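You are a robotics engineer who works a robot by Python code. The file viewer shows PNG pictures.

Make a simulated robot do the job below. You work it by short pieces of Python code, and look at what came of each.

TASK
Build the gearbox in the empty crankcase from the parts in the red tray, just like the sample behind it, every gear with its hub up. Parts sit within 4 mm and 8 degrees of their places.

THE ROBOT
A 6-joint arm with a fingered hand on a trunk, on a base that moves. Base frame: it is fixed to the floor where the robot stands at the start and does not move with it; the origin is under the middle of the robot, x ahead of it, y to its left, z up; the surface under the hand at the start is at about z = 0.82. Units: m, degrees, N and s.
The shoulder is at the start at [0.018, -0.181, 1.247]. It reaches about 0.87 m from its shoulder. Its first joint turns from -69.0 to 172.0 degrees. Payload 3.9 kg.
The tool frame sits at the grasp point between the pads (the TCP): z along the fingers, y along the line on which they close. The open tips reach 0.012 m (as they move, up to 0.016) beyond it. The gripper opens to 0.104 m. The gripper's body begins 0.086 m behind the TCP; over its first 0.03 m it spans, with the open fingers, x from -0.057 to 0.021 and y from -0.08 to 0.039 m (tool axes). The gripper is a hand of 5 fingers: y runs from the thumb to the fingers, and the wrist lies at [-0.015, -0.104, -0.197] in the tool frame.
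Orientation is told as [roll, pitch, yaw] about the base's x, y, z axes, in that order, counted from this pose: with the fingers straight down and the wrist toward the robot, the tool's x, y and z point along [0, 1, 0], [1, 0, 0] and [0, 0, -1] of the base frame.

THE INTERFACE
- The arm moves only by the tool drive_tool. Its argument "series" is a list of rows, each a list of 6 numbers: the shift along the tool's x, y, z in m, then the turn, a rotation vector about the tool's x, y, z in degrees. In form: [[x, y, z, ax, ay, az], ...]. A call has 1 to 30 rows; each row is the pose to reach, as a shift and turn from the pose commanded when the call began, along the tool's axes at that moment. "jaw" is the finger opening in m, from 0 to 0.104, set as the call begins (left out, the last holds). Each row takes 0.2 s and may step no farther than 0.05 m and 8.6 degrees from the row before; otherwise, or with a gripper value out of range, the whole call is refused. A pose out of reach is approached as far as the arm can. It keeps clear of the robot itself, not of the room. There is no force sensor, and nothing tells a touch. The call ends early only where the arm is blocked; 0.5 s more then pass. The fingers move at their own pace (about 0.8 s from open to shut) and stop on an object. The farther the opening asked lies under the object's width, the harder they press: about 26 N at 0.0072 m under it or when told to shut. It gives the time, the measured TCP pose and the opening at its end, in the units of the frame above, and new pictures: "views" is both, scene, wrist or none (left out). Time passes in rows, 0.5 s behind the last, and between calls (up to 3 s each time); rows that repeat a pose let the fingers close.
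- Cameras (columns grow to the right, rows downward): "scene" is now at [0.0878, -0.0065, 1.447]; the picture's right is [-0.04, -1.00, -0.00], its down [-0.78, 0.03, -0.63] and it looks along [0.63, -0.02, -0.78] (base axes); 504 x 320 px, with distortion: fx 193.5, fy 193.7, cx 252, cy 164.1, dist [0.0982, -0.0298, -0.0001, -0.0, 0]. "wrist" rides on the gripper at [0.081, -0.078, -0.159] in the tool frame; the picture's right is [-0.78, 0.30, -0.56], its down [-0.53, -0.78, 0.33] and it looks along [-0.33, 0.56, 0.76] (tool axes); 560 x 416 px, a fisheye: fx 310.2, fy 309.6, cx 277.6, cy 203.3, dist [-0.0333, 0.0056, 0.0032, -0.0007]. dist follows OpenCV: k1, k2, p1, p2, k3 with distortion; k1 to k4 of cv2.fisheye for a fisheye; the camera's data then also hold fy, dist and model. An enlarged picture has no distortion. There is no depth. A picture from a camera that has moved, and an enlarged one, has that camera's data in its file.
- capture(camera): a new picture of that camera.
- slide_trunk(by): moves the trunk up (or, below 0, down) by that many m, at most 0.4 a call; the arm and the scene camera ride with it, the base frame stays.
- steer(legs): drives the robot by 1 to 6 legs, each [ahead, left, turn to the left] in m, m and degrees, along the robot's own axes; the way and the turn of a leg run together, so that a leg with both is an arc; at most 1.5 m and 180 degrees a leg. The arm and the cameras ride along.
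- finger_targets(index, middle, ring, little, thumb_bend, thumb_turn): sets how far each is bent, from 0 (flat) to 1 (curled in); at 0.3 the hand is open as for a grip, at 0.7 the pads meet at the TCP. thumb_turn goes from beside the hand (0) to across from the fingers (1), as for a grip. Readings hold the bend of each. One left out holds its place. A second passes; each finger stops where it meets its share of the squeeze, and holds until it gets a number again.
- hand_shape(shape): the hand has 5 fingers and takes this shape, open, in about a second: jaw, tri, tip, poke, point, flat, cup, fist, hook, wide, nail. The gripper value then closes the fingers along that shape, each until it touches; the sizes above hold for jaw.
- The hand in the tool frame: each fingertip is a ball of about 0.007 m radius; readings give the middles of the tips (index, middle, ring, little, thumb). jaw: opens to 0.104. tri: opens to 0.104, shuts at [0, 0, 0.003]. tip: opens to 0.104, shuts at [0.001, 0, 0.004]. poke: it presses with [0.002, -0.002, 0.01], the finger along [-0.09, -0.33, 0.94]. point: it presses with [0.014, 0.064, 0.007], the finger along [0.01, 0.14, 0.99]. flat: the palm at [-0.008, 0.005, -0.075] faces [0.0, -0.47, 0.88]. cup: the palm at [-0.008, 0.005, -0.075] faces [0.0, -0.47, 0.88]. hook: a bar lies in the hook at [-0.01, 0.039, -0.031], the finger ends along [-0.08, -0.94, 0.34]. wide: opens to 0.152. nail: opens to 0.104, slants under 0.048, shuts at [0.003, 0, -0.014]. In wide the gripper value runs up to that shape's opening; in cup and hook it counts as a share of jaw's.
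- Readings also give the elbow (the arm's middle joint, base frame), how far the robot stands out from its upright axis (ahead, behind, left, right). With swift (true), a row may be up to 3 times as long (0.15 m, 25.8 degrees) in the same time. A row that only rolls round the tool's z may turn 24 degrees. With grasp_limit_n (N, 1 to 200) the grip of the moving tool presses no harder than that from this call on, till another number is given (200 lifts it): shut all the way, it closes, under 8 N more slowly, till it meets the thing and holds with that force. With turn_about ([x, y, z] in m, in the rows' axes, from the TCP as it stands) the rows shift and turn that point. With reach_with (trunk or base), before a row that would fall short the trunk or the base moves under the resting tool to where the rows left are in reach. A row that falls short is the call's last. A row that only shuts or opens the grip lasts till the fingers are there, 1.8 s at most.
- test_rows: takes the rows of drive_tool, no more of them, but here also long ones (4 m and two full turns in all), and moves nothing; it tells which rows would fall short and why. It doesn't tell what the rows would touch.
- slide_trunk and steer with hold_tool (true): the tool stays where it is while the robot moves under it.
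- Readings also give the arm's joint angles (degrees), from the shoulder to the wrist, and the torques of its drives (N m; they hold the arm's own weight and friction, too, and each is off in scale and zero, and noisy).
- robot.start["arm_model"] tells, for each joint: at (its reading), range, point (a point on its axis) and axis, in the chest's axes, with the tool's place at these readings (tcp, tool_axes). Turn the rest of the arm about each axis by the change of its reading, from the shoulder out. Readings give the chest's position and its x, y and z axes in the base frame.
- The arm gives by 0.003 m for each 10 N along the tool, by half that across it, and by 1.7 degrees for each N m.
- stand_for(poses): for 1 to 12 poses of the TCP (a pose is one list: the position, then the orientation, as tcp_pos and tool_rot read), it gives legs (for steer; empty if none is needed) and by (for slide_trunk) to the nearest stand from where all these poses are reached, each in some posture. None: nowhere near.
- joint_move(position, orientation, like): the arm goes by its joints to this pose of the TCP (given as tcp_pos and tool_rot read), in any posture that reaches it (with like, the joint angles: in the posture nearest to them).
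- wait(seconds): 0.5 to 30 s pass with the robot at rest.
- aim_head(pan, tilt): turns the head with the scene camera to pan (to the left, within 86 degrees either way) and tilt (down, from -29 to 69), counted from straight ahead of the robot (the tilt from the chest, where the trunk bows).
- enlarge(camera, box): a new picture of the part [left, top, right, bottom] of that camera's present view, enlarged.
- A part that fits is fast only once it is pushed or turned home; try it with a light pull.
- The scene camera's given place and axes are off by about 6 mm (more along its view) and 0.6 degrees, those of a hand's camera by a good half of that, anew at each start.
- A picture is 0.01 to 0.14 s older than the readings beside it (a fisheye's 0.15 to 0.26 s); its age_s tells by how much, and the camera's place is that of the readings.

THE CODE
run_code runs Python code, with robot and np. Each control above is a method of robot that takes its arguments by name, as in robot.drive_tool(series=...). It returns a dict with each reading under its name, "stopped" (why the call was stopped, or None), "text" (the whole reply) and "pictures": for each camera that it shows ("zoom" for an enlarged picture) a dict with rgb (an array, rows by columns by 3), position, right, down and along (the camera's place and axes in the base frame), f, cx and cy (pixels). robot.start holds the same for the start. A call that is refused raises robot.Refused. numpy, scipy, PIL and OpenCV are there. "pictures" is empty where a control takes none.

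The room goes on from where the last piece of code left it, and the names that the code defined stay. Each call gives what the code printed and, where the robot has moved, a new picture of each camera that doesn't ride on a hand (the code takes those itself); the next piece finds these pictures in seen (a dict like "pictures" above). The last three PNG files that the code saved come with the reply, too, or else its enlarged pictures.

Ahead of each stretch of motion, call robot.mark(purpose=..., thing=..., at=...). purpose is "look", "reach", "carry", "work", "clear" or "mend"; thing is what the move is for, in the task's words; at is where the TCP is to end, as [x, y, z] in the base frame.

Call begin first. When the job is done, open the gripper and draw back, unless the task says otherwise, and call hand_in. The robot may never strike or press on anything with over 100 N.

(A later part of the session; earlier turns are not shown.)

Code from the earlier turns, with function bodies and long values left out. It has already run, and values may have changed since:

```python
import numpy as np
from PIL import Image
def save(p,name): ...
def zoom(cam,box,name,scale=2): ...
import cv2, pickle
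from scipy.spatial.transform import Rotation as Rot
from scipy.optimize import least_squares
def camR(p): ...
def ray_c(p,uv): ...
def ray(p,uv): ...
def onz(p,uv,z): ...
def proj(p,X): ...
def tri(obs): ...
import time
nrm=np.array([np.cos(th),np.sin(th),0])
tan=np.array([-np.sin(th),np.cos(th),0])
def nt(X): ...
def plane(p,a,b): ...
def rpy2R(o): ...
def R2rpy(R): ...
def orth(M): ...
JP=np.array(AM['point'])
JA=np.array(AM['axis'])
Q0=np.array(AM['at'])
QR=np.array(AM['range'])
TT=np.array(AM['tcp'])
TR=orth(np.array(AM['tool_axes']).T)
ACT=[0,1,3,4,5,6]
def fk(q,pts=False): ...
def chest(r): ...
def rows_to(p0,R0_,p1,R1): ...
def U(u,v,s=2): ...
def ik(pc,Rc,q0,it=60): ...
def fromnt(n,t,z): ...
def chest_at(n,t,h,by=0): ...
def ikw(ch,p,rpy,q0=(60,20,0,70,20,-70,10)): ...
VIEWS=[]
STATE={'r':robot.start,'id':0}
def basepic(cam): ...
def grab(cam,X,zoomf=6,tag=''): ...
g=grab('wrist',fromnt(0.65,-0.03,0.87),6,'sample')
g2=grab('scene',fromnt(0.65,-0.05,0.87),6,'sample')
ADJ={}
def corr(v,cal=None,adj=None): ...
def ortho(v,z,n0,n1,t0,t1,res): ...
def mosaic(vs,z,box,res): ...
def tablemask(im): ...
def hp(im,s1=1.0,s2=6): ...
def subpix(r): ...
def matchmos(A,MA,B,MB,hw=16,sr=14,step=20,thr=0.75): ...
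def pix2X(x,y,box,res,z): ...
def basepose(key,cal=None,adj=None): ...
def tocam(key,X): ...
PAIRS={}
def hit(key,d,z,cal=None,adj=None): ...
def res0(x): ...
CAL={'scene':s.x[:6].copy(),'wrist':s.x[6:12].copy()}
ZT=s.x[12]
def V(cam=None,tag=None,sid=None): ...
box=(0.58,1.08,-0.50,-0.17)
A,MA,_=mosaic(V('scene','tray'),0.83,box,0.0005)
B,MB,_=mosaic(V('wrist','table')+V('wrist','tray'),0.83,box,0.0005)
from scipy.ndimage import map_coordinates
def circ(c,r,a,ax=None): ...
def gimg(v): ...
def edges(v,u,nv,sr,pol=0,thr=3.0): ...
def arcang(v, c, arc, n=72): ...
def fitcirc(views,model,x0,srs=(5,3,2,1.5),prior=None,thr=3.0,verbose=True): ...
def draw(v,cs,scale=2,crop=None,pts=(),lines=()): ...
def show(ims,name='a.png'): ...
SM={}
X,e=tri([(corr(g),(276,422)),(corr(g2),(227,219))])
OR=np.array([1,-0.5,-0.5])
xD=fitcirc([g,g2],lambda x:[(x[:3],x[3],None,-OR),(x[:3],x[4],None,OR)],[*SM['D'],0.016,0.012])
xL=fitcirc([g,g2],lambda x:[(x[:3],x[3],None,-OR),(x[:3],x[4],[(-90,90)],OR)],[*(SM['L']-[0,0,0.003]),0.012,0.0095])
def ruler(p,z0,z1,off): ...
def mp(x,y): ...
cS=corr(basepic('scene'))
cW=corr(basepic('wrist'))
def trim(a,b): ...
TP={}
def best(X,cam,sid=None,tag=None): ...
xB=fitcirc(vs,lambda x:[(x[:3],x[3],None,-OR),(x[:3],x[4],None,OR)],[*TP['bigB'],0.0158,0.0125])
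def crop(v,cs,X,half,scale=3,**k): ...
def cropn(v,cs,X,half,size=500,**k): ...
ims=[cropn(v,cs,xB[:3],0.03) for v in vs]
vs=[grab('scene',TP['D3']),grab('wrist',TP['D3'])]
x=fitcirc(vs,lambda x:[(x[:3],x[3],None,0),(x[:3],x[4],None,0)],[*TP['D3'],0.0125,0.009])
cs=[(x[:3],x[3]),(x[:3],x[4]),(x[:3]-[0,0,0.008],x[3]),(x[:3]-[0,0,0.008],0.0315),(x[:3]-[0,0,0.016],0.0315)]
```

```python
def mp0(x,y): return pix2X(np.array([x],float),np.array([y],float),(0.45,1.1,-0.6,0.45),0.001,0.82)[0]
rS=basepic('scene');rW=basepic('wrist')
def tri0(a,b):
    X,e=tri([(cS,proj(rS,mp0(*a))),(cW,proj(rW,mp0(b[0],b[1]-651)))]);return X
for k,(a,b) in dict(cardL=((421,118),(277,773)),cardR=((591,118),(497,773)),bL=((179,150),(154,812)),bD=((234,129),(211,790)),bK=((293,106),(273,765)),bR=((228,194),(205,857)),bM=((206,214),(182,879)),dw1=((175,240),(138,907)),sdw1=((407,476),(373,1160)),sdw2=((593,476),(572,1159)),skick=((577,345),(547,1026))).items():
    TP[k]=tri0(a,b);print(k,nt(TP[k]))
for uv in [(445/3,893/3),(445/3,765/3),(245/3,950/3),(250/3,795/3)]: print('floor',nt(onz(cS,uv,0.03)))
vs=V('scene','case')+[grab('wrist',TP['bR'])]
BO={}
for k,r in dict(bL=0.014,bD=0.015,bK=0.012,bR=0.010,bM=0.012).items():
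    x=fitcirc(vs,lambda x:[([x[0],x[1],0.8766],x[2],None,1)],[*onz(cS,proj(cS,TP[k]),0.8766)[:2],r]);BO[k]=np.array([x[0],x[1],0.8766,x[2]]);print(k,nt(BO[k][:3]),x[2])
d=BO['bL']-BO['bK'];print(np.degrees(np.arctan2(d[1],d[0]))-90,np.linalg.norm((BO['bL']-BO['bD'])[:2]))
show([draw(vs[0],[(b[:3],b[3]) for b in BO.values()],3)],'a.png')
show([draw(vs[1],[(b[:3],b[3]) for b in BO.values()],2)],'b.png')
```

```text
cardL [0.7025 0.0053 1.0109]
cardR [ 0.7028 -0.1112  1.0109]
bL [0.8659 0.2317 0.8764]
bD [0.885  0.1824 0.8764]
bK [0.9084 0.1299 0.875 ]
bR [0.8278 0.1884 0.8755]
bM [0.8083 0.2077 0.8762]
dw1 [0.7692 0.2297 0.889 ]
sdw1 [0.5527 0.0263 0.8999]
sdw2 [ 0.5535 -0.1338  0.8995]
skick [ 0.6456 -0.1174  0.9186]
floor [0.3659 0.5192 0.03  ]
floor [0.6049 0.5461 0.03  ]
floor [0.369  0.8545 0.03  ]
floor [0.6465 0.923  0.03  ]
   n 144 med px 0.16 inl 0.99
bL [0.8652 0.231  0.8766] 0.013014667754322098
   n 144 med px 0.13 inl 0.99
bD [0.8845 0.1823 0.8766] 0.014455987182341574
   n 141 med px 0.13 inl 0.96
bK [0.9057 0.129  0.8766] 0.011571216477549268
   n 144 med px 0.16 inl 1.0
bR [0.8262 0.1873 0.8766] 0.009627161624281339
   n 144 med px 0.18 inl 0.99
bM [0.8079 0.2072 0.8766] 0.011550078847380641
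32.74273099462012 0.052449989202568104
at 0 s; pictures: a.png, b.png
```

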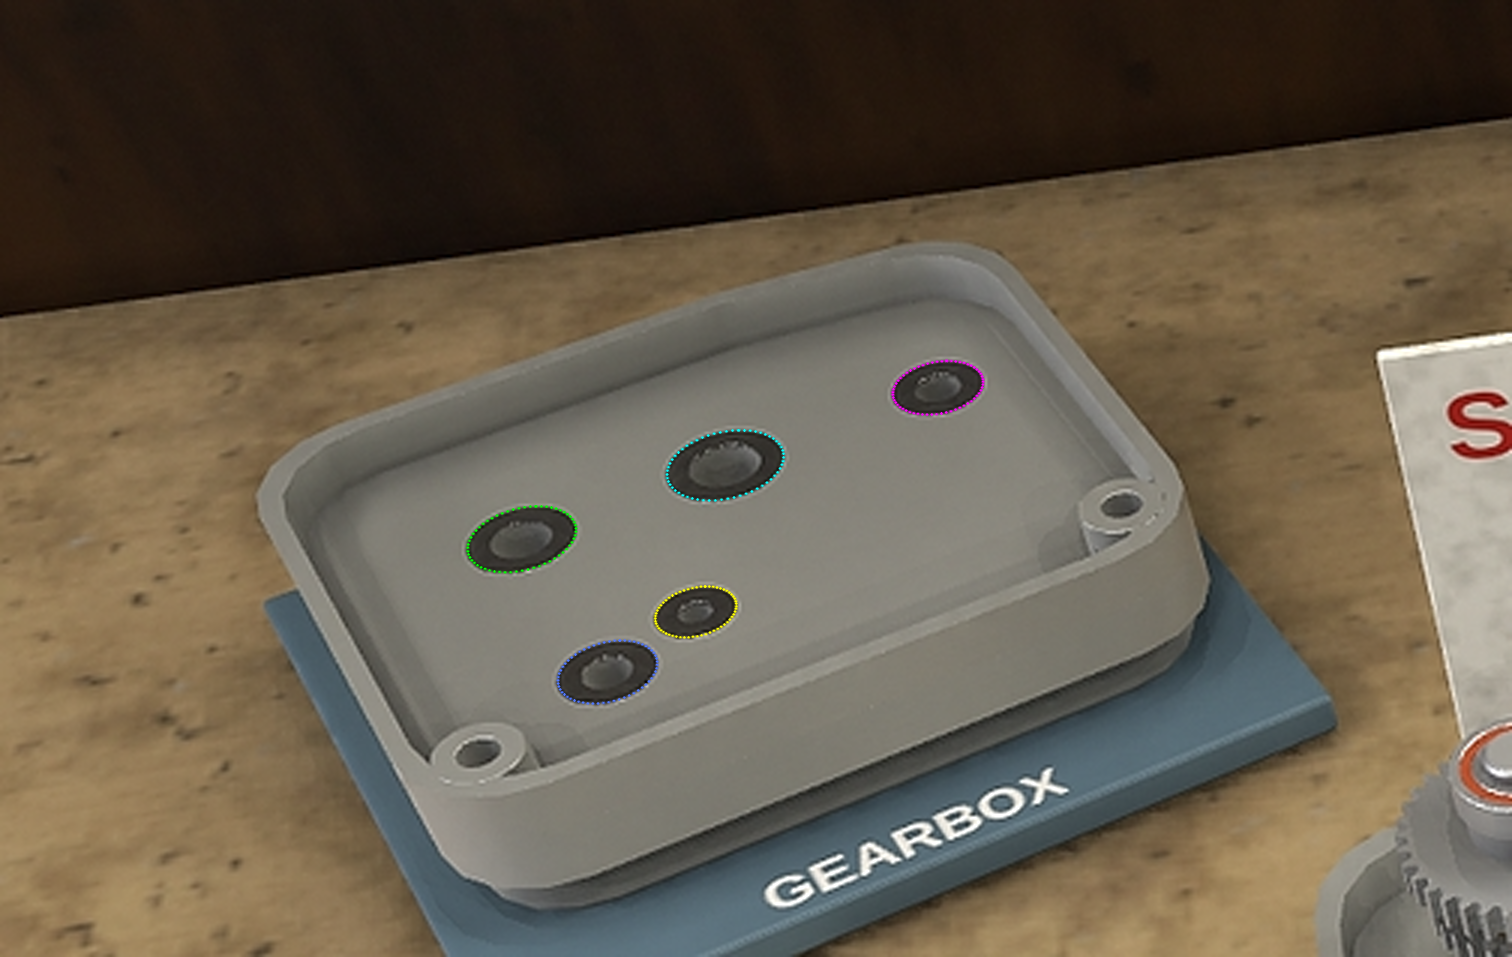

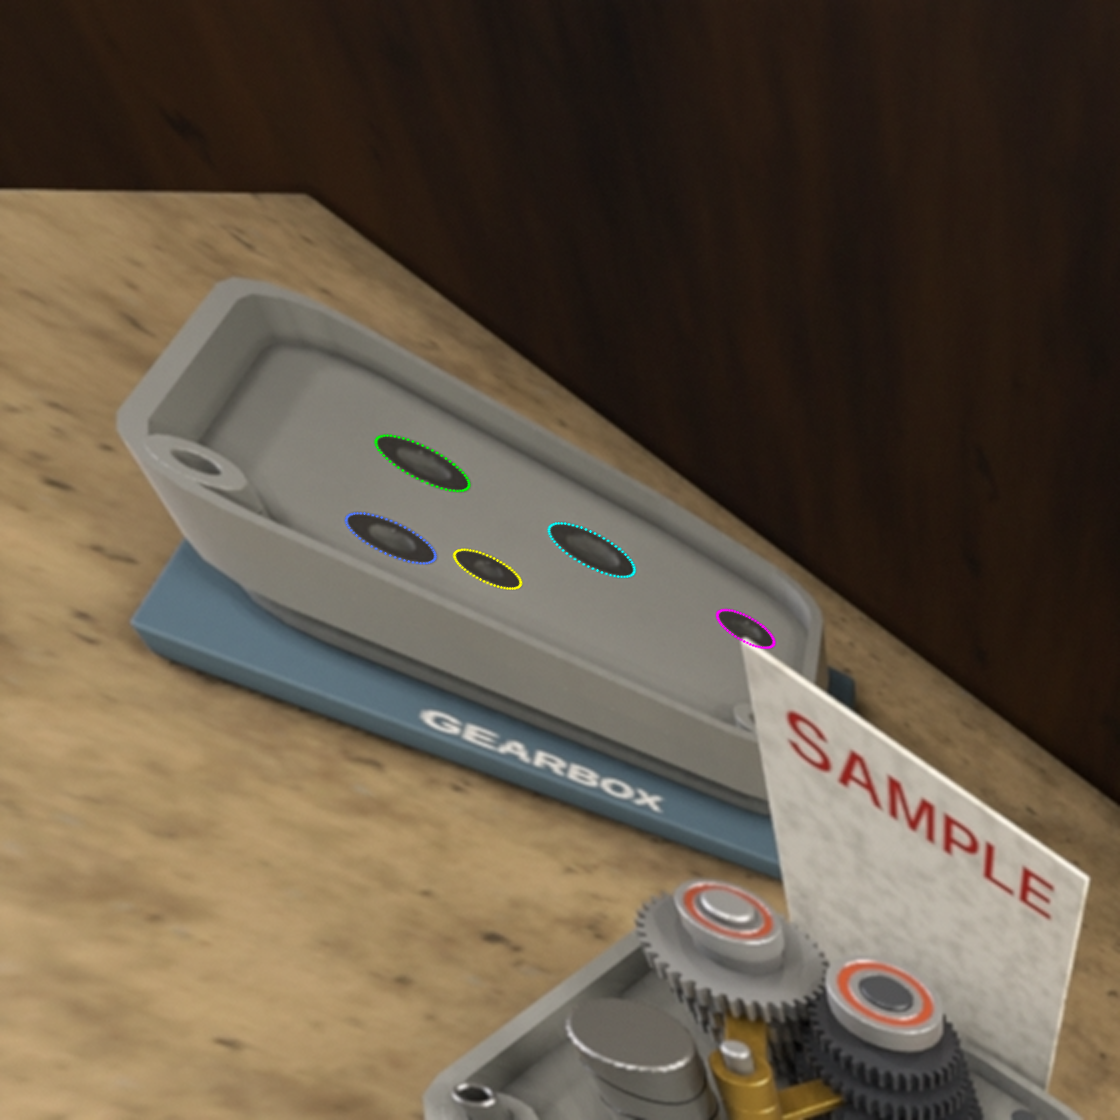

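```python
NT=np.array([nrm,tan,[0,0,1]])
OBS={'table':(0.467,1.09,-1.0,0.43,0.78,0.835),'sample':(0.53,0.705,-0.16,0.05,0.8,0.902),'stack':(0.565,0.69,-0.10,0.026,0.8,0.955),
 'card':(0.698,0.708,-0.114,0.008,0.8,1.012),'case':(0.75,0.96,0.07,0.29,0.8,0.895),'shelf':(0.755,1.09,-1.0,-0.07,1.143,1.205),'bracket':(0.79,1.09,-0.125,-0.095,1.125,1.15),
 'wall':(1.08,1.2,-1.2,0.6,0,2),'bin':(0.48,1.08,-1.0,-0.545,0.8,0.93)}
HANDS=np.array([[0.081,-0.078,-0.162,0.034],[0.045,-0.085,-0.165,0.025],[-0.015,-0.071,-0.153,0.045],[-0.015,-0.04,-0.115,0.042],[-0.018,0.0,-0.095,0.03],[-0.035,0.0,-0.095,0.025],[0,-0.05,-0.075,0.02],[0,0.03,-0.06,0.015],[-0.04,0.03,-0.06,0.015]])
def armspheres(q,ch):
    c,C=ch;p,R,P,A=fk(q,True);P=P@C.T+c;A=A@C.T;p=C@p+c;R=C@R
    sh,el,f0,wr=P[1],P[2],P[3],P[4];fe=f0+A[3]*((wr-f0)@A[3])
    S=[[*(sh+(el-sh)*s),0.055] for s in(0.3,0.55,0.8)]+[[*el,0.068]]+[[*(f0+(fe-f0)*s),0.047] for s in(-0.2,0.1,0.4,0.7)]+[[*fe,0.052],[*(fe+(fe-wr)*0.4),0.045],[*wr,0.05]]
    names=['up']*3+['elbow']+['fore']*4+['fe','fe','wr']+['cam','camarm','j7']+['hand']*6
    H=np.c_[HANDS[:,:3]@R.T+p,HANDS[:,3]]
    return np.vstack([S,H]),names
def clear(q,ch,extra=None):
    S,names=armspheres(q,ch)
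    X=S[:,:3]@NT.T;best=(9,None,None)
    ob=dict(OBS); 
    if extra: ob.update(extra)
    for k,b in ob.items():
        lo=np.array(b[0::2]);hi=np.array(b[1::2])
        d=np.linalg.norm(np.maximum(np.maximum(lo-X,X-hi),0),axis=1)-S[:,3]
        i=d.argmin()
        if d[i]<best[0]: best=(round(float(d[i]),3),names[i],k)
    return best
def limmargin(q): return min(min(q[i]-QR[i,0],QR[i,1]-q[i]) for i in ACT)
def cond(q):
    p,R,P,A=fk(q,True);J=np.vstack([np.cross(A,p-P).T,A.T*0.3]);return np.linalg.svd(J)[1][-1]
def onplane(n,t,z): return nt(onz(cW,proj(cW,fromnt(n,t,0.83)),z))
PARTS={k:onplane(*v,0.8345)[:2] for k,v in dict(brass=(0.9725,-0.2315),fork2=(0.994,-0.2805),dow2=(0.9785,-0.375),D2=(1.0035,-0.4325),L2=(0.9365,-0.3295),D4=(0.9135,-0.445),smallB=(0.849,-0.427),D1=(0.8385,-0.333),L1=(0.8925,-0.2465),dow1=(0.8395,-0.269),D3=(0.749,-0.2995),bigB=(0.7175,-0.388),L3=(0.756,-0.455),L4=(0.63,-0.42),fork1=(0.65,-0.281)).items()}
for k in('Lsh','Dsh','rod','drum','kick'): PARTS[k]=nt(TP[k])[:2]
ZG={k:0.858 for k in PARTS};ZG.update(Lsh=0.915,Dsh=0.915,rod=0.905,drum=0.90,kick=0.89,bigB=0.85,smallB=0.85,dow1=0.85,dow2=0.85)
def okpose(ch,X,yaws,q0=(45,20,0,60,10,-65,10)):
    bs=None
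    for y in yaws:
        q,e,_=ikw(ch,X,[0,0,y],q0)
        if e>1e-3 or limmargin(q)<4 or q[3]<18: continue
        c=clear(q,ch)
        if cond(q)<0.025: continue
        if bs is None or c[0]>bs[0][0]: bs=(c,y,q)
    return bs
t0=time.time()
for h in (36,46,56):
  for t in (-0.05,0.03,0.11):
    ch=chest_at(0.175,t,h)
    cs_=[okpose(ch,BO[k][:3]+[0,0,dz],[32.7]) for k,dz in(('bL',0.022),('bK',0.022),('bL',0.1))]
    if any(c is None for c in cs_): print(h,t,'case no');continue
    ok=[k for k in PARTS if (lambda b:b and b[0][0]>0.008)(okpose(ch,fromnt(*PARTS[k],ZG[k]),[-20,-5,11]))]
    print(h,t,[c[0] for c in cs_],len(ok),ok)
print(time.time()-t0)
```

```text
36 -0.05 case no
36 0.03 [(0.049, 'hand', 'case'), (0.047, 'fore', 'stack'), (0.098, 'elbow', 'stack')] 10 ['brass', 'L2', 'smallB', 'D1', 'L1', 'dow1', 'D3', 'rod', 'drum', 'kick']
36 0.11 [(0.049, 'hand', 'case'), (0.027, 'fore', 'stack'), (0.078, 'elbow', 'stack')] 6 ['smallB', 'D1', 'L1', 'dow1', 'drum', 'kick']
46 -0.05 [(0.049, 'hand', 'case'), (0.033, 'fore', 'card'), (0.105, 'elbow', 'stack')] 11 ['brass', 'fork2', 'dow2', 'L2', 'D4', 'D1', 'L1', 'dow1', 'rod', 'drum', 'kick']
46 0.03 [(0.045, 'elbow', 'stack'), (0.016, 'fore', 'stack'), (0.059, 'elbow', 'stack')] 5 ['brass', 'L2', 'D4', 'L1', 'dow1']
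46 0.11 [(0.031, 'elbow', 'stack'), (0.003, 'elbow', 'stack'), (0.04, 'elbow', 'stack')] 3 ['brass', 'L2', 'L1']
56 -0.05 [(0.04, 'fore', 'stack'), (0.013, 'elbow', 'stack'), (0.06, 'elbow', 'stack')] 5 ['brass', 'fork2', 'dow2', 'L2', 'L1']
56 0.03 [(0.009, 'elbow', 'stack'), (-0.008, 'elbow', 'stack'), (0.021, 'elbow', 'stack')] 2 ['brass', 'fork2']
56 0.11 [(-0.008, 'elbow', 'stack'), (-0.004, 'elbow', 'stack'), (-0.002, 'elbow', 'stack')] 1 ['brass']
12.427290678024292
at 0 s; pictures: none, as the robot has not moved
```

```python
JAn=np.array([a/np.linalg.norm(a) if np.linalg.norm(a)>0 else a for a in JA])
KS=[np.array([[0,-a[2],a[1]],[a[2],0,-a[0]],[-a[1],a[0],0]]) for a in JAn];KS2=[k@k for k in KS];I3=np.eye(3)
def fk(q,pts=False):
    R=I3;t=np.zeros(3);P=[];AX=[]
    for i in ACT:
        pi=R@JP[i]+t;P.append(pi);AX.append(R@JAn[i])
        a=(q[i]-Q0[i])*0.017453292519943
        R=R@(I3+np.sin(a)*KS[i]+(1-np.cos(a))*KS2[i]);t=pi-R@JP[i]
    if pts: return R@TT+t,R@TR,np.array(P),np.array(AX)
    return R@TT+t,R@TR
def jac(p,P,A):
    D=p-P
    return np.vstack([A[:,1]*D[:,2]-A[:,2]*D[:,1],A[:,2]*D[:,0]-A[:,0]*D[:,2],A[:,0]*D[:,1]-A[:,1]*D[:,0],A.T*0.3])
def ik(pc,Rc,q0,it=30):
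    q=np.array(q0,float);I6=1e-5*np.eye(6)
    for k in range(it):
        p,R,P,A=fk(q,True)
        e=np.concatenate([pc-p,cv2.Rodrigues(Rc@R.T)[0][:,0]*0.3]);ne=np.sqrt(e@e)
        if ne<2e-5: break
        J=jac(p,P,A)
        dq=np.linalg.solve(J.T@J+I6,J.T@e)*57.29578
        m=np.abs(dq).max()
        if m>20: dq*=20/m
        q[ACT]+=dq
        q[3]=max(q[3],-10)
    return q,ne
t0=time.time();RES=[]
for by in (0,):
 for n in (0.175,0.12):
  for h in (11,21,31,41):
   for t in (-0.1,-0.05,0.0,0.05,0.1,0.15):
    ch=chest_at(n,t,h,by)
    cs_=[okpose(ch,BO[k][:3]+[0,0,dz],[32.7]) for k,dz in(('bL',0.022),('bD',0.022),('bK',0.022))]
    if any(c is None for c in cs_): continue
    ok={}
    for k in PARTS:
        b=okpose(ch,fromnt(*PARTS[k],ZG[k]),[-35,-20,-5,11,30])
        if b and b[0][0]>0.008: ok[k]=b[1]
    print(by,n,h,t,min(c[0] for c in cs_),[int(c[2][3]) for c in cs_],len(ok),ok)
print(time.time()-t0)
```

```text
0 0.175 21 0.15 (0.049, 'hand', 'case') [45, 44, 40] 11 {'D1': -20, 'L1': -5, 'dow1': 11, 'D3': 11, 'bigB': -35, 'L3': -5, 'fork1': -20, 'Dsh': -5, 'rod': 30, 'drum': 30, 'kick': -5}
0 0.175 31 0.05 (0.049, 'hand', 'case') [37, 41, 43] 13 {'smallB': -5, 'D1': -5, 'L1': 11, 'dow1': 11, 'D3': 11, 'bigB': -35, 'L3': 30, 'fork1': -35, 'Lsh': -35, 'Dsh': -20, 'rod': 11, 'drum': 30, 'kick': 11}
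0 0.175 31 0.1 (0.045, 'fore', 'stack') [51, 52, 52] 9 {'smallB': -35, 'D1': -5, 'L1': 11, 'dow1': 11, 'D3': -5, 'L3': 11, 'rod': -35, 'drum': 30, 'kick': 11}
0 0.175 31 0.15 (0.04, 'fore', 'stack') [60, 60, 58] 8 {'D1': -5, 'L1': 11, 'dow1': 11, 'D3': -20, 'L3': 11, 'rod': -35, 'drum': 30, 'kick': 11}
0 0.175 41 0.0 (0.039, 'fore', 'card') [40, 46, 50] 11 {'brass': 11, 'L2': -35, 'D4': -35, 'smallB': -5, 'D1': -5, 'L1': 11, 'dow1': 11, 'D3': -35, 'rod': -35, 'drum': -20, 'kick': 11}
0 0.175 41 0.05 (0.024, 'fore', 'stack') [55, 58, 59] 8 {'brass': 11, 'L2': -35, 'smallB': -5, 'D1': -5, 'L1': 11, 'dow1': 11, 'drum': -20, 'kick': 11}
0 0.175 41 0.1 (0.014, 'fore', 'stack') [65, 66, 66] 5 {'L2': -20, 'smallB': -5, 'D1': -20, 'L1': 11, 'dow1': 11}
0 0.175 41 0.15 (0.009, 'fore', 'stack') [73, 73, 71] 3 {'D1': 11, 'L1': 11, 'dow1': 11}
0 0.12 41 0.05 (0.049, 'hand', 'case') [22, 27, 26] 8 {'smallB': -5, 'D1': -5, 'L1': 11, 'dow1': 11, 'D3': -35, 'rod': -35, 'drum': 30, 'kick': 11}
0 0.12 41 0.1 (0.049, 'hand', 'case') [42, 42, 39] 6 {'D1': -5, 'L1': 11, 'dow1': 11, 'D3': -35, 'drum': -20, 'kick': 11}
0 0.12 41 0.15 (0.049, 'hand', 'case') [53, 51, 46] 4 {'D1': -5, 'L1': -5, 'dow1': 11, 'kick': 11}
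9.915273189544678
at 0 s; pictures: none, as the robot has not moved
```

```python
from scipy.spatial.transform import Slerp
LOG=[]
def upd(r):
    STATE['r']=r;STATE['id']+=1;LOG.append({a:b for a,b in r.items() if a!='pictures'})
    return r
def cur():
    r=STATE['r'];return np.array(r['tcp_pos'],float),rpy2R(r['tool_rot'])
def brief(r=None):
    r=r or STATE['r']
    print('t',r['t'],'nt',nt(np.array(r['tcp_pos'])),'rot',r['tool_rot'],'w',r['grip_width'],'q',r['joint angles'],'stop',r['stopped'])
def asR(o): return o if np.shape(o)==(3,3) else rpy2R(o)
def path(p0,R0_,wps,vmax=0.04,acc=0.012,wmax=7.5,vend=None):
    """wps: (pos, rot, blend radius)"""
    Ps=[np.array(p0)]+[np.array(w[0],float) for w in wps];Rs=[R0_]+[asR(w[1]) for w in wps]
    rv=[Rot.from_matrix(R@R0_.T).as_rotvec(degrees=True) for R in Rs]
    k=vmax/wmax
    Z=[np.r_[p,v*k] for p,v in zip(Ps,rv)]
    pts=[Z[0]]
    for i in range(1,len(Z)-1):
        b=wps[i-1][2] if len(wps[i-1])>2 else 0.03
        d0=Z[i-1]-Z[i];d1=Z[i+1]-Z[i];l0=np.linalg.norm(d0);l1=np.linalg.norm(d1)
        a=Z[i]+d0*min(b/max(l0,1e-9),0.5);c=Z[i]+d1*min(b/max(l1,1e-9),0.5)
        for s in np.linspace(0,1,15): pts.append((1-s)**2*a+2*s*(1-s)*Z[i]+s*s*c)
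    pts.append(Z[-1]);pts=np.array(pts)
    dl=np.maximum(np.linalg.norm(np.diff(pts[:,:3],axis=0),axis=1),np.linalg.norm(np.diff(pts[:,3:],axis=0),axis=1))
    S=np.r_[0,np.cumsum(dl+1e-12)];L=S[-1]
    n=1
    while True:
        i=np.arange(1,n+1);v=np.minimum(np.minimum(acc*i,(vend or acc)*(n+1-i)),vmax)
        if v.sum()>=L: break
        n+=1
    s=np.cumsum(v)*L/v.sum()
    out=np.stack([np.interp(s,S,pts[:,j]) for j in range(6)],1)
    return [(o[:3],Rot.from_rotvec(o[3:]/k,degrees=True).as_matrix()@R0_) for o in out]
def simpath(poses,q0,ch,extra=None,verbose=True):
    c,C=ch;q=np.array(q0,float);wc=(9,);lm=999;st=0;cn=9;Q=[];err=0
    for i,(p,R) in enumerate(poses):
        q2,e=ik(C.T@(p-c),C.T@R,q);err=max(err,e)
        st=max(st,np.abs(q2-q).max());q=q2;Q.append(q)
        cl=clear(q,ch,extra)
        if cl[0]<wc[0]: wc=cl+(i,)
        lm=min(lm,limmargin(q));cn=min(cn,cond(q))
    if verbose: print('rows',len(poses),'err',round(err,4),'clear',wc,'lim',round(lm,1),'step',round(st,1),'cond',round(cn,3),'qend',q.round(0))
    return dict(err=err,clear=wc,lim=lm,step=st,cond=cn,q=q,Q=np.array(Q))
CMD={'pose':None}
def drive(poses,ref=None,check=True,extra=None,force=False,**kw):
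    p0,R0_=ref or cur()
    rows=[[float(a) for a in rows_to(p0,R0_,p,R)] for p,R in poses]
    if check:
        s=simpath(poses,STATE['r']['joint angles'],chest(STATE['r']),extra)
        tr=robot.test_rows(series=rows[:30])
        bad=tr['would fall short'] not in (None,'none',[],'no row')
        if bad: print(tr['text'])
        if not force and (bad or s['clear'][0]<0.003): raise RuntimeError('path not clear')
    r=upd(robot.drive_tool(series=rows,**kw));CMD['pose']=poses[-1];brief(r)
    print('   off',(np.array(r['tcp_pos'])-poses[-1][0])*1000)
    return r
def go(wps,vmax=0.04,acc=0.012,vend=None,wmax=7.5,hold=0,**kw):
    ref=kw.get('ref') or cur()
    ps=[ref]*hold+path(*ref,wps,vmax,acc,wmax,vend)
    return drive(ps,**kw)
print(robot.test_rows(series=[[0,0,0.01,0,0,0]]))
ch0=chest(robot.start);qs=np.array(robot.start['joint angles'])
for tgt in ([0.56,-0.17,1.04],[0.58,-0.2,1.03],[0.6,-0.15,1.05]):
    q1,e,P=ikw(ch0,np.array(tgt),[0,0,11],(45,20,0,90,10,-100,10));print(tgt,q1.round(0),e)
    for s in np.linspace(0,1,7):
        q=qs+(q1-qs)*s;print('  ',nt(ch0[0]+ch0[1]@fk(q)[0]),clear(q,ch0))
```

```text
{'stopped': None, 'text': 'every row is in reach\nfingertips at the last pose, as now bent (base frame): [[0.556, -0.179, 1.054], [0.557, -0.196, 1.053], [0.557, -0.213, 1.057], [0.555, -0.228, 1.076], [0.439, -0.185, 1.055]]', 'every row is in reach': '', 'fingertips at the last pose, as now bent (base frame)': [[0.556, -0.179, 1.054], [0.557, -0.196, 1.053], [0.557, -0.213, 1.057], [0.555, -0.228, 1.076], [0.439, -0.185, 1.055]], 'pictures': {}}
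[0.56, -0.17, 1.04] [  42.   -8.    0.  104.   -1. -107.   -9.] 1.1373916169833916e-07
   [ 0.4532 -0.276   1.0673] (0.245, 'hand', 'sample')
   [ 0.5115 -0.1426  1.2072] (0.223, 'hand', 'shelf')
   [ 0.4612 -0.1341  1.4039] (0.258, 'elbow', 'table')
   [ 0.4183 -0.2967  1.491 ] (0.249, 'fore', 'table')
   [ 0.4669 -0.4548  1.382 ] (0.242, 'fore', 'table')
   [ 0.5383 -0.4336  1.177 ] (0.193, 'hand', 'shelf')
   [ 0.5168 -0.2746  1.04  ] (0.198, 'hand', 'shelf')
[0.58, -0.2, 1.03] [  43.   -1.    0.   99.    5. -104.   -7.] 1.1503012860030078e-08
   [ 0.4532 -0.276   1.0673] (0.245, 'hand', 'sample')
   [ 0.5109 -0.1477  1.2031] (0.223, 'hand', 'shelf')
   [ 0.4668 -0.1419  1.3974] (0.261, 'fore', 'table')
   [ 0.432  -0.3062  1.4874] (0.252, 'fore', 'table')
   [ 0.4836 -0.4701  1.3815] (0.244, 'fore', 'table')
   [ 0.5531 -0.459   1.1737] (0.18, 'hand', 'shelf')
   [ 0.5306 -0.3079  1.03  ] (0.186, 'hand', 'shelf')
[0.6, -0.15, 1.05] [  48.  -10.    0.   93.   -3. -103.   -8.] 1.013423804234687e-07
   [ 0.4532 -0.276   1.0673] (0.245, 'hand', 'sample')
   [ 0.5182 -0.1455  1.2058] (0.217, 'hand', 'shelf')
   [ 0.4814 -0.1366  1.4024] (0.254, 'elbow', 'table')
   [ 0.4506 -0.2944  1.4935] (0.245, 'elbow', 'table')
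   [ 0.5045 -0.4489  1.39  ] (0.239, 'fore', 'table')
   [ 0.5781 -0.4266  1.1873] (0.156, 'hand', 'shelf')
   [ 0.5599 -0.2627  1.05  ] (0.153, 'hand', 'shelf')
at 0 s; pictures: scene
```

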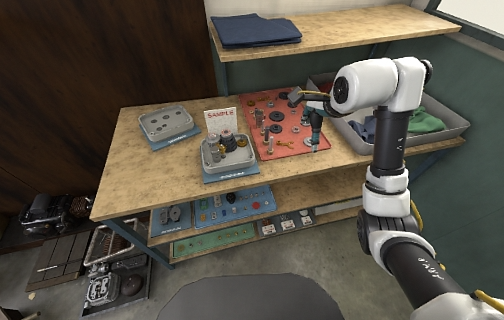

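```python
def drive(poses,ref=None,check=True,extra=None,force=False,**kw):
    p0,R0_=ref or cur()
    rows=[[float(a) for a in rows_to(p0,R0_,p,R)] for p,R in poses]
    if check:
        s=simpath(poses,STATE['r']['joint angles'],chest(STATE['r']),extra)
        tr=robot.test_rows(series=rows[:30])
        bad='would fall short' in tr
        if bad: print(tr['text'])
        if not force and (bad or s['clear'][0]<0.003): raise RuntimeError('path not clear')
    r=upd(robot.drive_tool(series=rows,**kw));CMD['pose']=poses[-1];brief(r)
    print('   off',(np.array(r['tcp_pos'])-poses[-1][0])*1000)
    return r
def mark(purpose,thing,at): robot.mark(purpose=purpose,thing=thing,at=[round(float(a),4) for a in at])
tgt=np.array([0.585,-0.16,1.035])
q1,e,P=ikw(ch0,tgt,[0,0,11],(45,20,0,90,10,-100,10));print(q1)
mark('reach','light gearbox shaft',fromnt(*PARTS['Lsh'],0.915))
try:
    r=upd(robot.joint_move(position=list(map(float,tgt)),orientation=[0,0,11],like=[float(a) for a in q1]));print(r['text'])
except robot.Refused as ex: print('refused',ex)
```

```text
[  44.2623   -8.5022    0.       97.1633   -1.9168 -103.1173   -8.3727]
t: 11.0
tcp_pos: [0.5843, -0.1594, 1.0345]
tool_rot: [-0.1, 0.2, 10.9]
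grip_width: 0.1039
shape: jaw
bend: [0.3, 0.3, 0.3, 0.3, 0.3, 0.97]
fingertips: [[0.0056, 0.0589, 0.0034], [-0.0107, 0.0586, 0.0035], [-0.0283, 0.0591, -0.0004], [-0.0433, 0.0572, -0.0192], [0.0003, -0.0588, 0.0018]]
joint angles: [44.5, -9.0, 0.0, 97.3, -2.6, -103.6, -8.6]
joint torques: [21.36, -1.04, -0.41, 3.85, -0.52, 0.64, -0.07]
elbow: [0.2616, -0.1331, 1.026]
trunk travel left (down, up): [-0.351, 0.106]
robot x, y, heading: [0.0028, -0.0032, -0.1]
stands out: [0.663, 0.284, 0.284, 0.284]
chest position: [-0.02, -0.0024, 1.2466]
chest axes: [[0.9995, 0.0, -0.0327], [0.0, 1.0, 0.0015], [0.0327, -0.0015, 0.9995]]
head pan, tilt: [-2.0, 49.3]
at 11 s; pictures: scene
```

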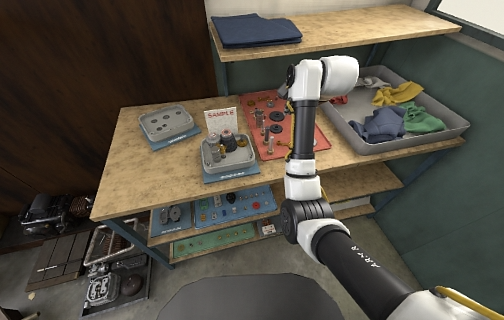

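```python
MOS={}
TBOX=(0.45,1.1,-0.6,0.45)
def visible(cam,X,m=10):
    b=basepic(cam);c=(np.array(X)-b['position'])@camR(b)
    if c[2]<0.03 or np.hypot(c[0],c[1])/c[2]>2.0: return False
    u=proj(b,np.array(X));H,W=b['rgb'].shape[:2];return m<u[0]<W-m and m<u[1]<H-m
def survey(cams=('scene','wrist')):
    for cam in cams:
        if cam=='scene': pts=[(0.55,-0.3),(0.55,-0.05),(0.55,0.15),(0.55,0.33),(0.72,0.15),(0.72,0.33),(0.9,0.36),(0.85,-0.05),(1.02,-0.05),(1.02,0.2)];zf=4
        else: pts=[(0.53,-0.45),(0.53,-0.3),(0.53,-0.15),(0.55,0.12),(0.68,0.15),(0.68,0.33),(0.9,0.36),(0.85,-0.05),(1.02,-0.05),(1.03,0.2),(0.8,-0.15),(0.75,-0.52)];zf=2.8
        for n,t in pts:
            if visible(cam,fromnt(n,t,ZT)): grab(cam,fromnt(n,t,ZT),zf,'table')
def getmos(key):
    vs=V(key[0],'table',key[1])
    if not vs: return None
    vs=sorted(vs,key=lambda v:v['f'])
    A,M,_=mosaic(vs,ZT,TBOX,0.001);return A,M
def addpairs(key,refs):
    A=getmos(key)
    if A is None: return
    for k2 in refs:
        B=getmos(k2)
        if B is None: continue
        M=matchmos(*A,*B,sr=10,step=16)
        if len(M)<8: print(key,k2,'few');continue
        d=M[:,2:4]-M[:,:2];ok=np.linalg.norm(d-np.median(d,0),axis=1)<5;M=M[ok]
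        print(key,k2,len(M),np.median(d,0))
        PAIRS[(key,k2)]=(tocam(key,pix2X(M[:,0],M[:,1],TBOX,0.001,ZT)),tocam(k2,pix2X(M[:,2],M[:,3],TBOX,0.001,ZT)))
SIG={'scene':(0.0005,0.05),'wrist':(0.0005,0.08)}
def BA(verbose=True,zprior=(0.825,0.01)):
    global CAL,ADJ,ZT
    keys=sorted({k for p in PAIRS for k in p})
    def unpack(x): return {'scene':x[:6],'wrist':x[6:12]},{k:x[13+6*i:19+6*i] for i,k in enumerate(keys)},x[12]
    def res(x):
        cal,adj,z=unpack(x);out=[]
        for (k1,k2),(d1,d2) in PAIRS.items():
            out.append((hit(k1,d1,z,cal,adj)-hit(k2,d2,z,cal,adj))[:,:2].ravel()/0.0003)
        e=np.concatenate(out);e=e/np.sqrt(np.sqrt(1+e*e))
        pr=[x[:3]/[0.004,0.004,0.008],x[3:6]/np.radians(0.4),x[6:9]/0.002,x[9:12]/np.radians(0.22),[(z-zprior[0])/zprior[1]]]
        for k in keys: pr+= [adj[k][:3]/SIG[k[0]][0],adj[k][3:]/np.radians(SIG[k[0]][1])]
        return np.concatenate([e]+pr)
    x0=np.concatenate([CAL['scene'],CAL['wrist'],[ZT]]+[ADJ.get(k,np.zeros(6)) for k in keys])
    s=least_squares(res,x0,x_scale=1e-3);cal,adj,ZT=unpack(s.x)
    CAL={k:v.copy() for k,v in cal.items()};ADJ.update({k:v.copy() for k,v in adj.items()})
    sd=np.sqrt(np.diag(np.linalg.inv(s.jac.T@s.jac)))
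    if verbose:
        for i,k in enumerate(CAL): print(k,CAL[k][:3]*1000,np.degrees(CAL[k][3:]),'sd',sd[6*i:6*i+3]*1000)
        print('ZT',ZT,sd[12],'med',np.median(np.abs(s.fun))*0.3)
        for k in keys: print('  ',k,(ADJ[k][:3]*1000).round(2),np.degrees(ADJ[k][3:]).round(3))
survey()
addpairs(('wrist',1),[('scene',0),('wrist',0)]);addpairs(('scene',1),[('scene',0),('wrist',0)])
BA()
w=basepic('wrist');Image.fromarray(w['rgb']).resize((1120,832),Image.LANCZOS).save('w.png')
```

```text
('wrist', 1) ('scene', 0) 105 [-0.1589  1.0144]
('wrist', 1) ('wrist', 0) 155 [-0.2294  1.097 ]
('scene', 1) ('scene', 0) 555 [0.0526 0.1001]
('scene', 1) ('wrist', 0) 154 [0.0709 0.1319]
scene [ 0.0882  2.047  11.1062] [ 0.3523  0.439  -0.0119] sd [1.9111 1.9123 3.7601]
wrist [-0.7418 -2.3921 -0.1398] [0.1158 0.0876 0.141 ] sd [1.8092 1.6728 1.8528]
ZT 0.8333672764700314 0.0035602213279759373 med 0.04196306018954558
   ('scene', 0) [ 0.02 -0.04  0.05] [0.001 0.    0.   ]
   ('scene', 1) [-0.02  0.07 -0.01] [ 0.004  0.007 -0.001]
   ('wrist', 0) [ 0.72 -0.37  0.27] [ 0.023 -0.056 -0.019]
   ('wrist', 1) [-0.77  0.22 -0.27] [-0.008  0.067  0.038]
at 11 s; pictures: w.png
```

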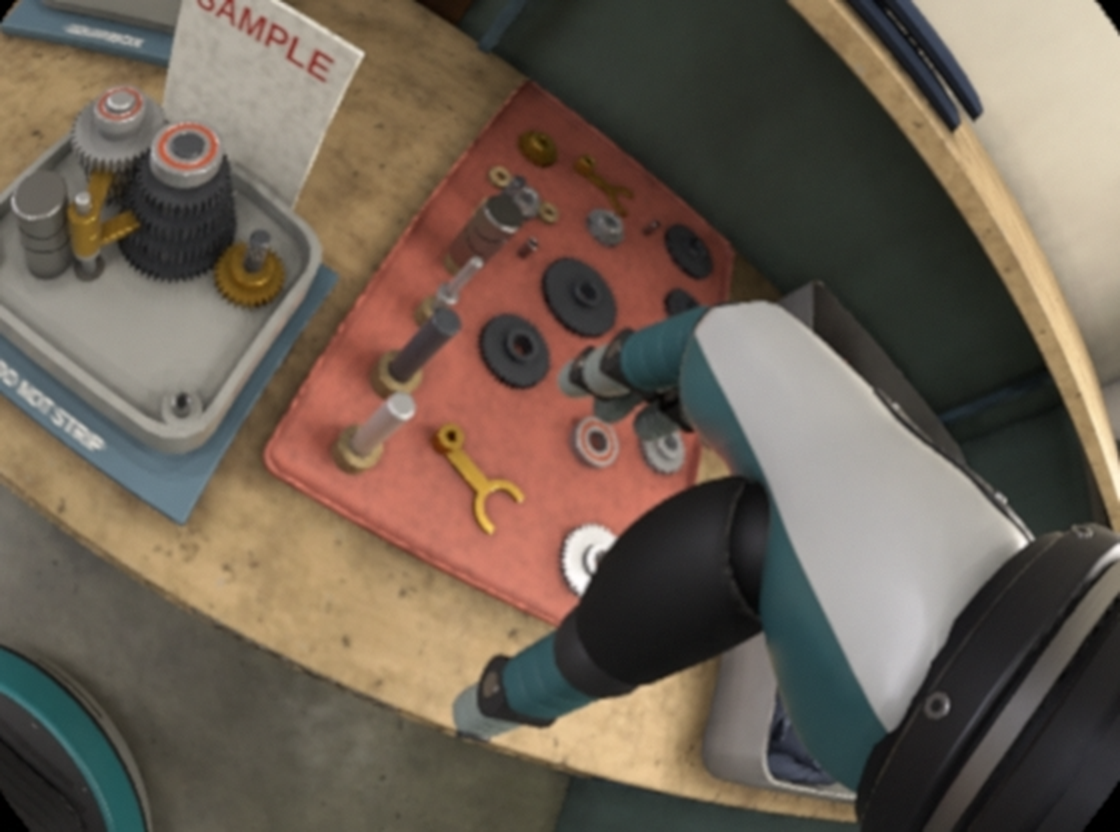

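```python
def tipsW(r=None):
    r=r or STATE['r'];return np.array(r['fingertips'])@rpy2R(r['tool_rot']).T+np.array(r['tcp_pos'])
def tipcs(v,rad=0.007):
    c=corr(v);return [(X,rad,None,0,X-c['position']) for X in tipsW(v['rd'])]
T=tipsW()
a=grab('wrist',T[1]+[0,0,0.02],4,'hand');b=grab('wrist',T[4]+[0,0,0.02],4,'hand')
sv=ADJ.pop(('wrist',1))
show([draw(a,tipcs(a),1.5),draw(b,tipcs(b),1.5)])
ADJ[('wrist',1)]=sv
c=grab('wrist',fromnt(0.63,-0.04,0.91),4,'sample');show([draw(c,[],2)],'b.png')
d=grab('wrist',fromnt(0.7,-0.23,0.88),3.5,'tray');show([draw(d,[],2)],'c.png')
```

```text
at 11 s; pictures: a.png, b.png, c.png
```

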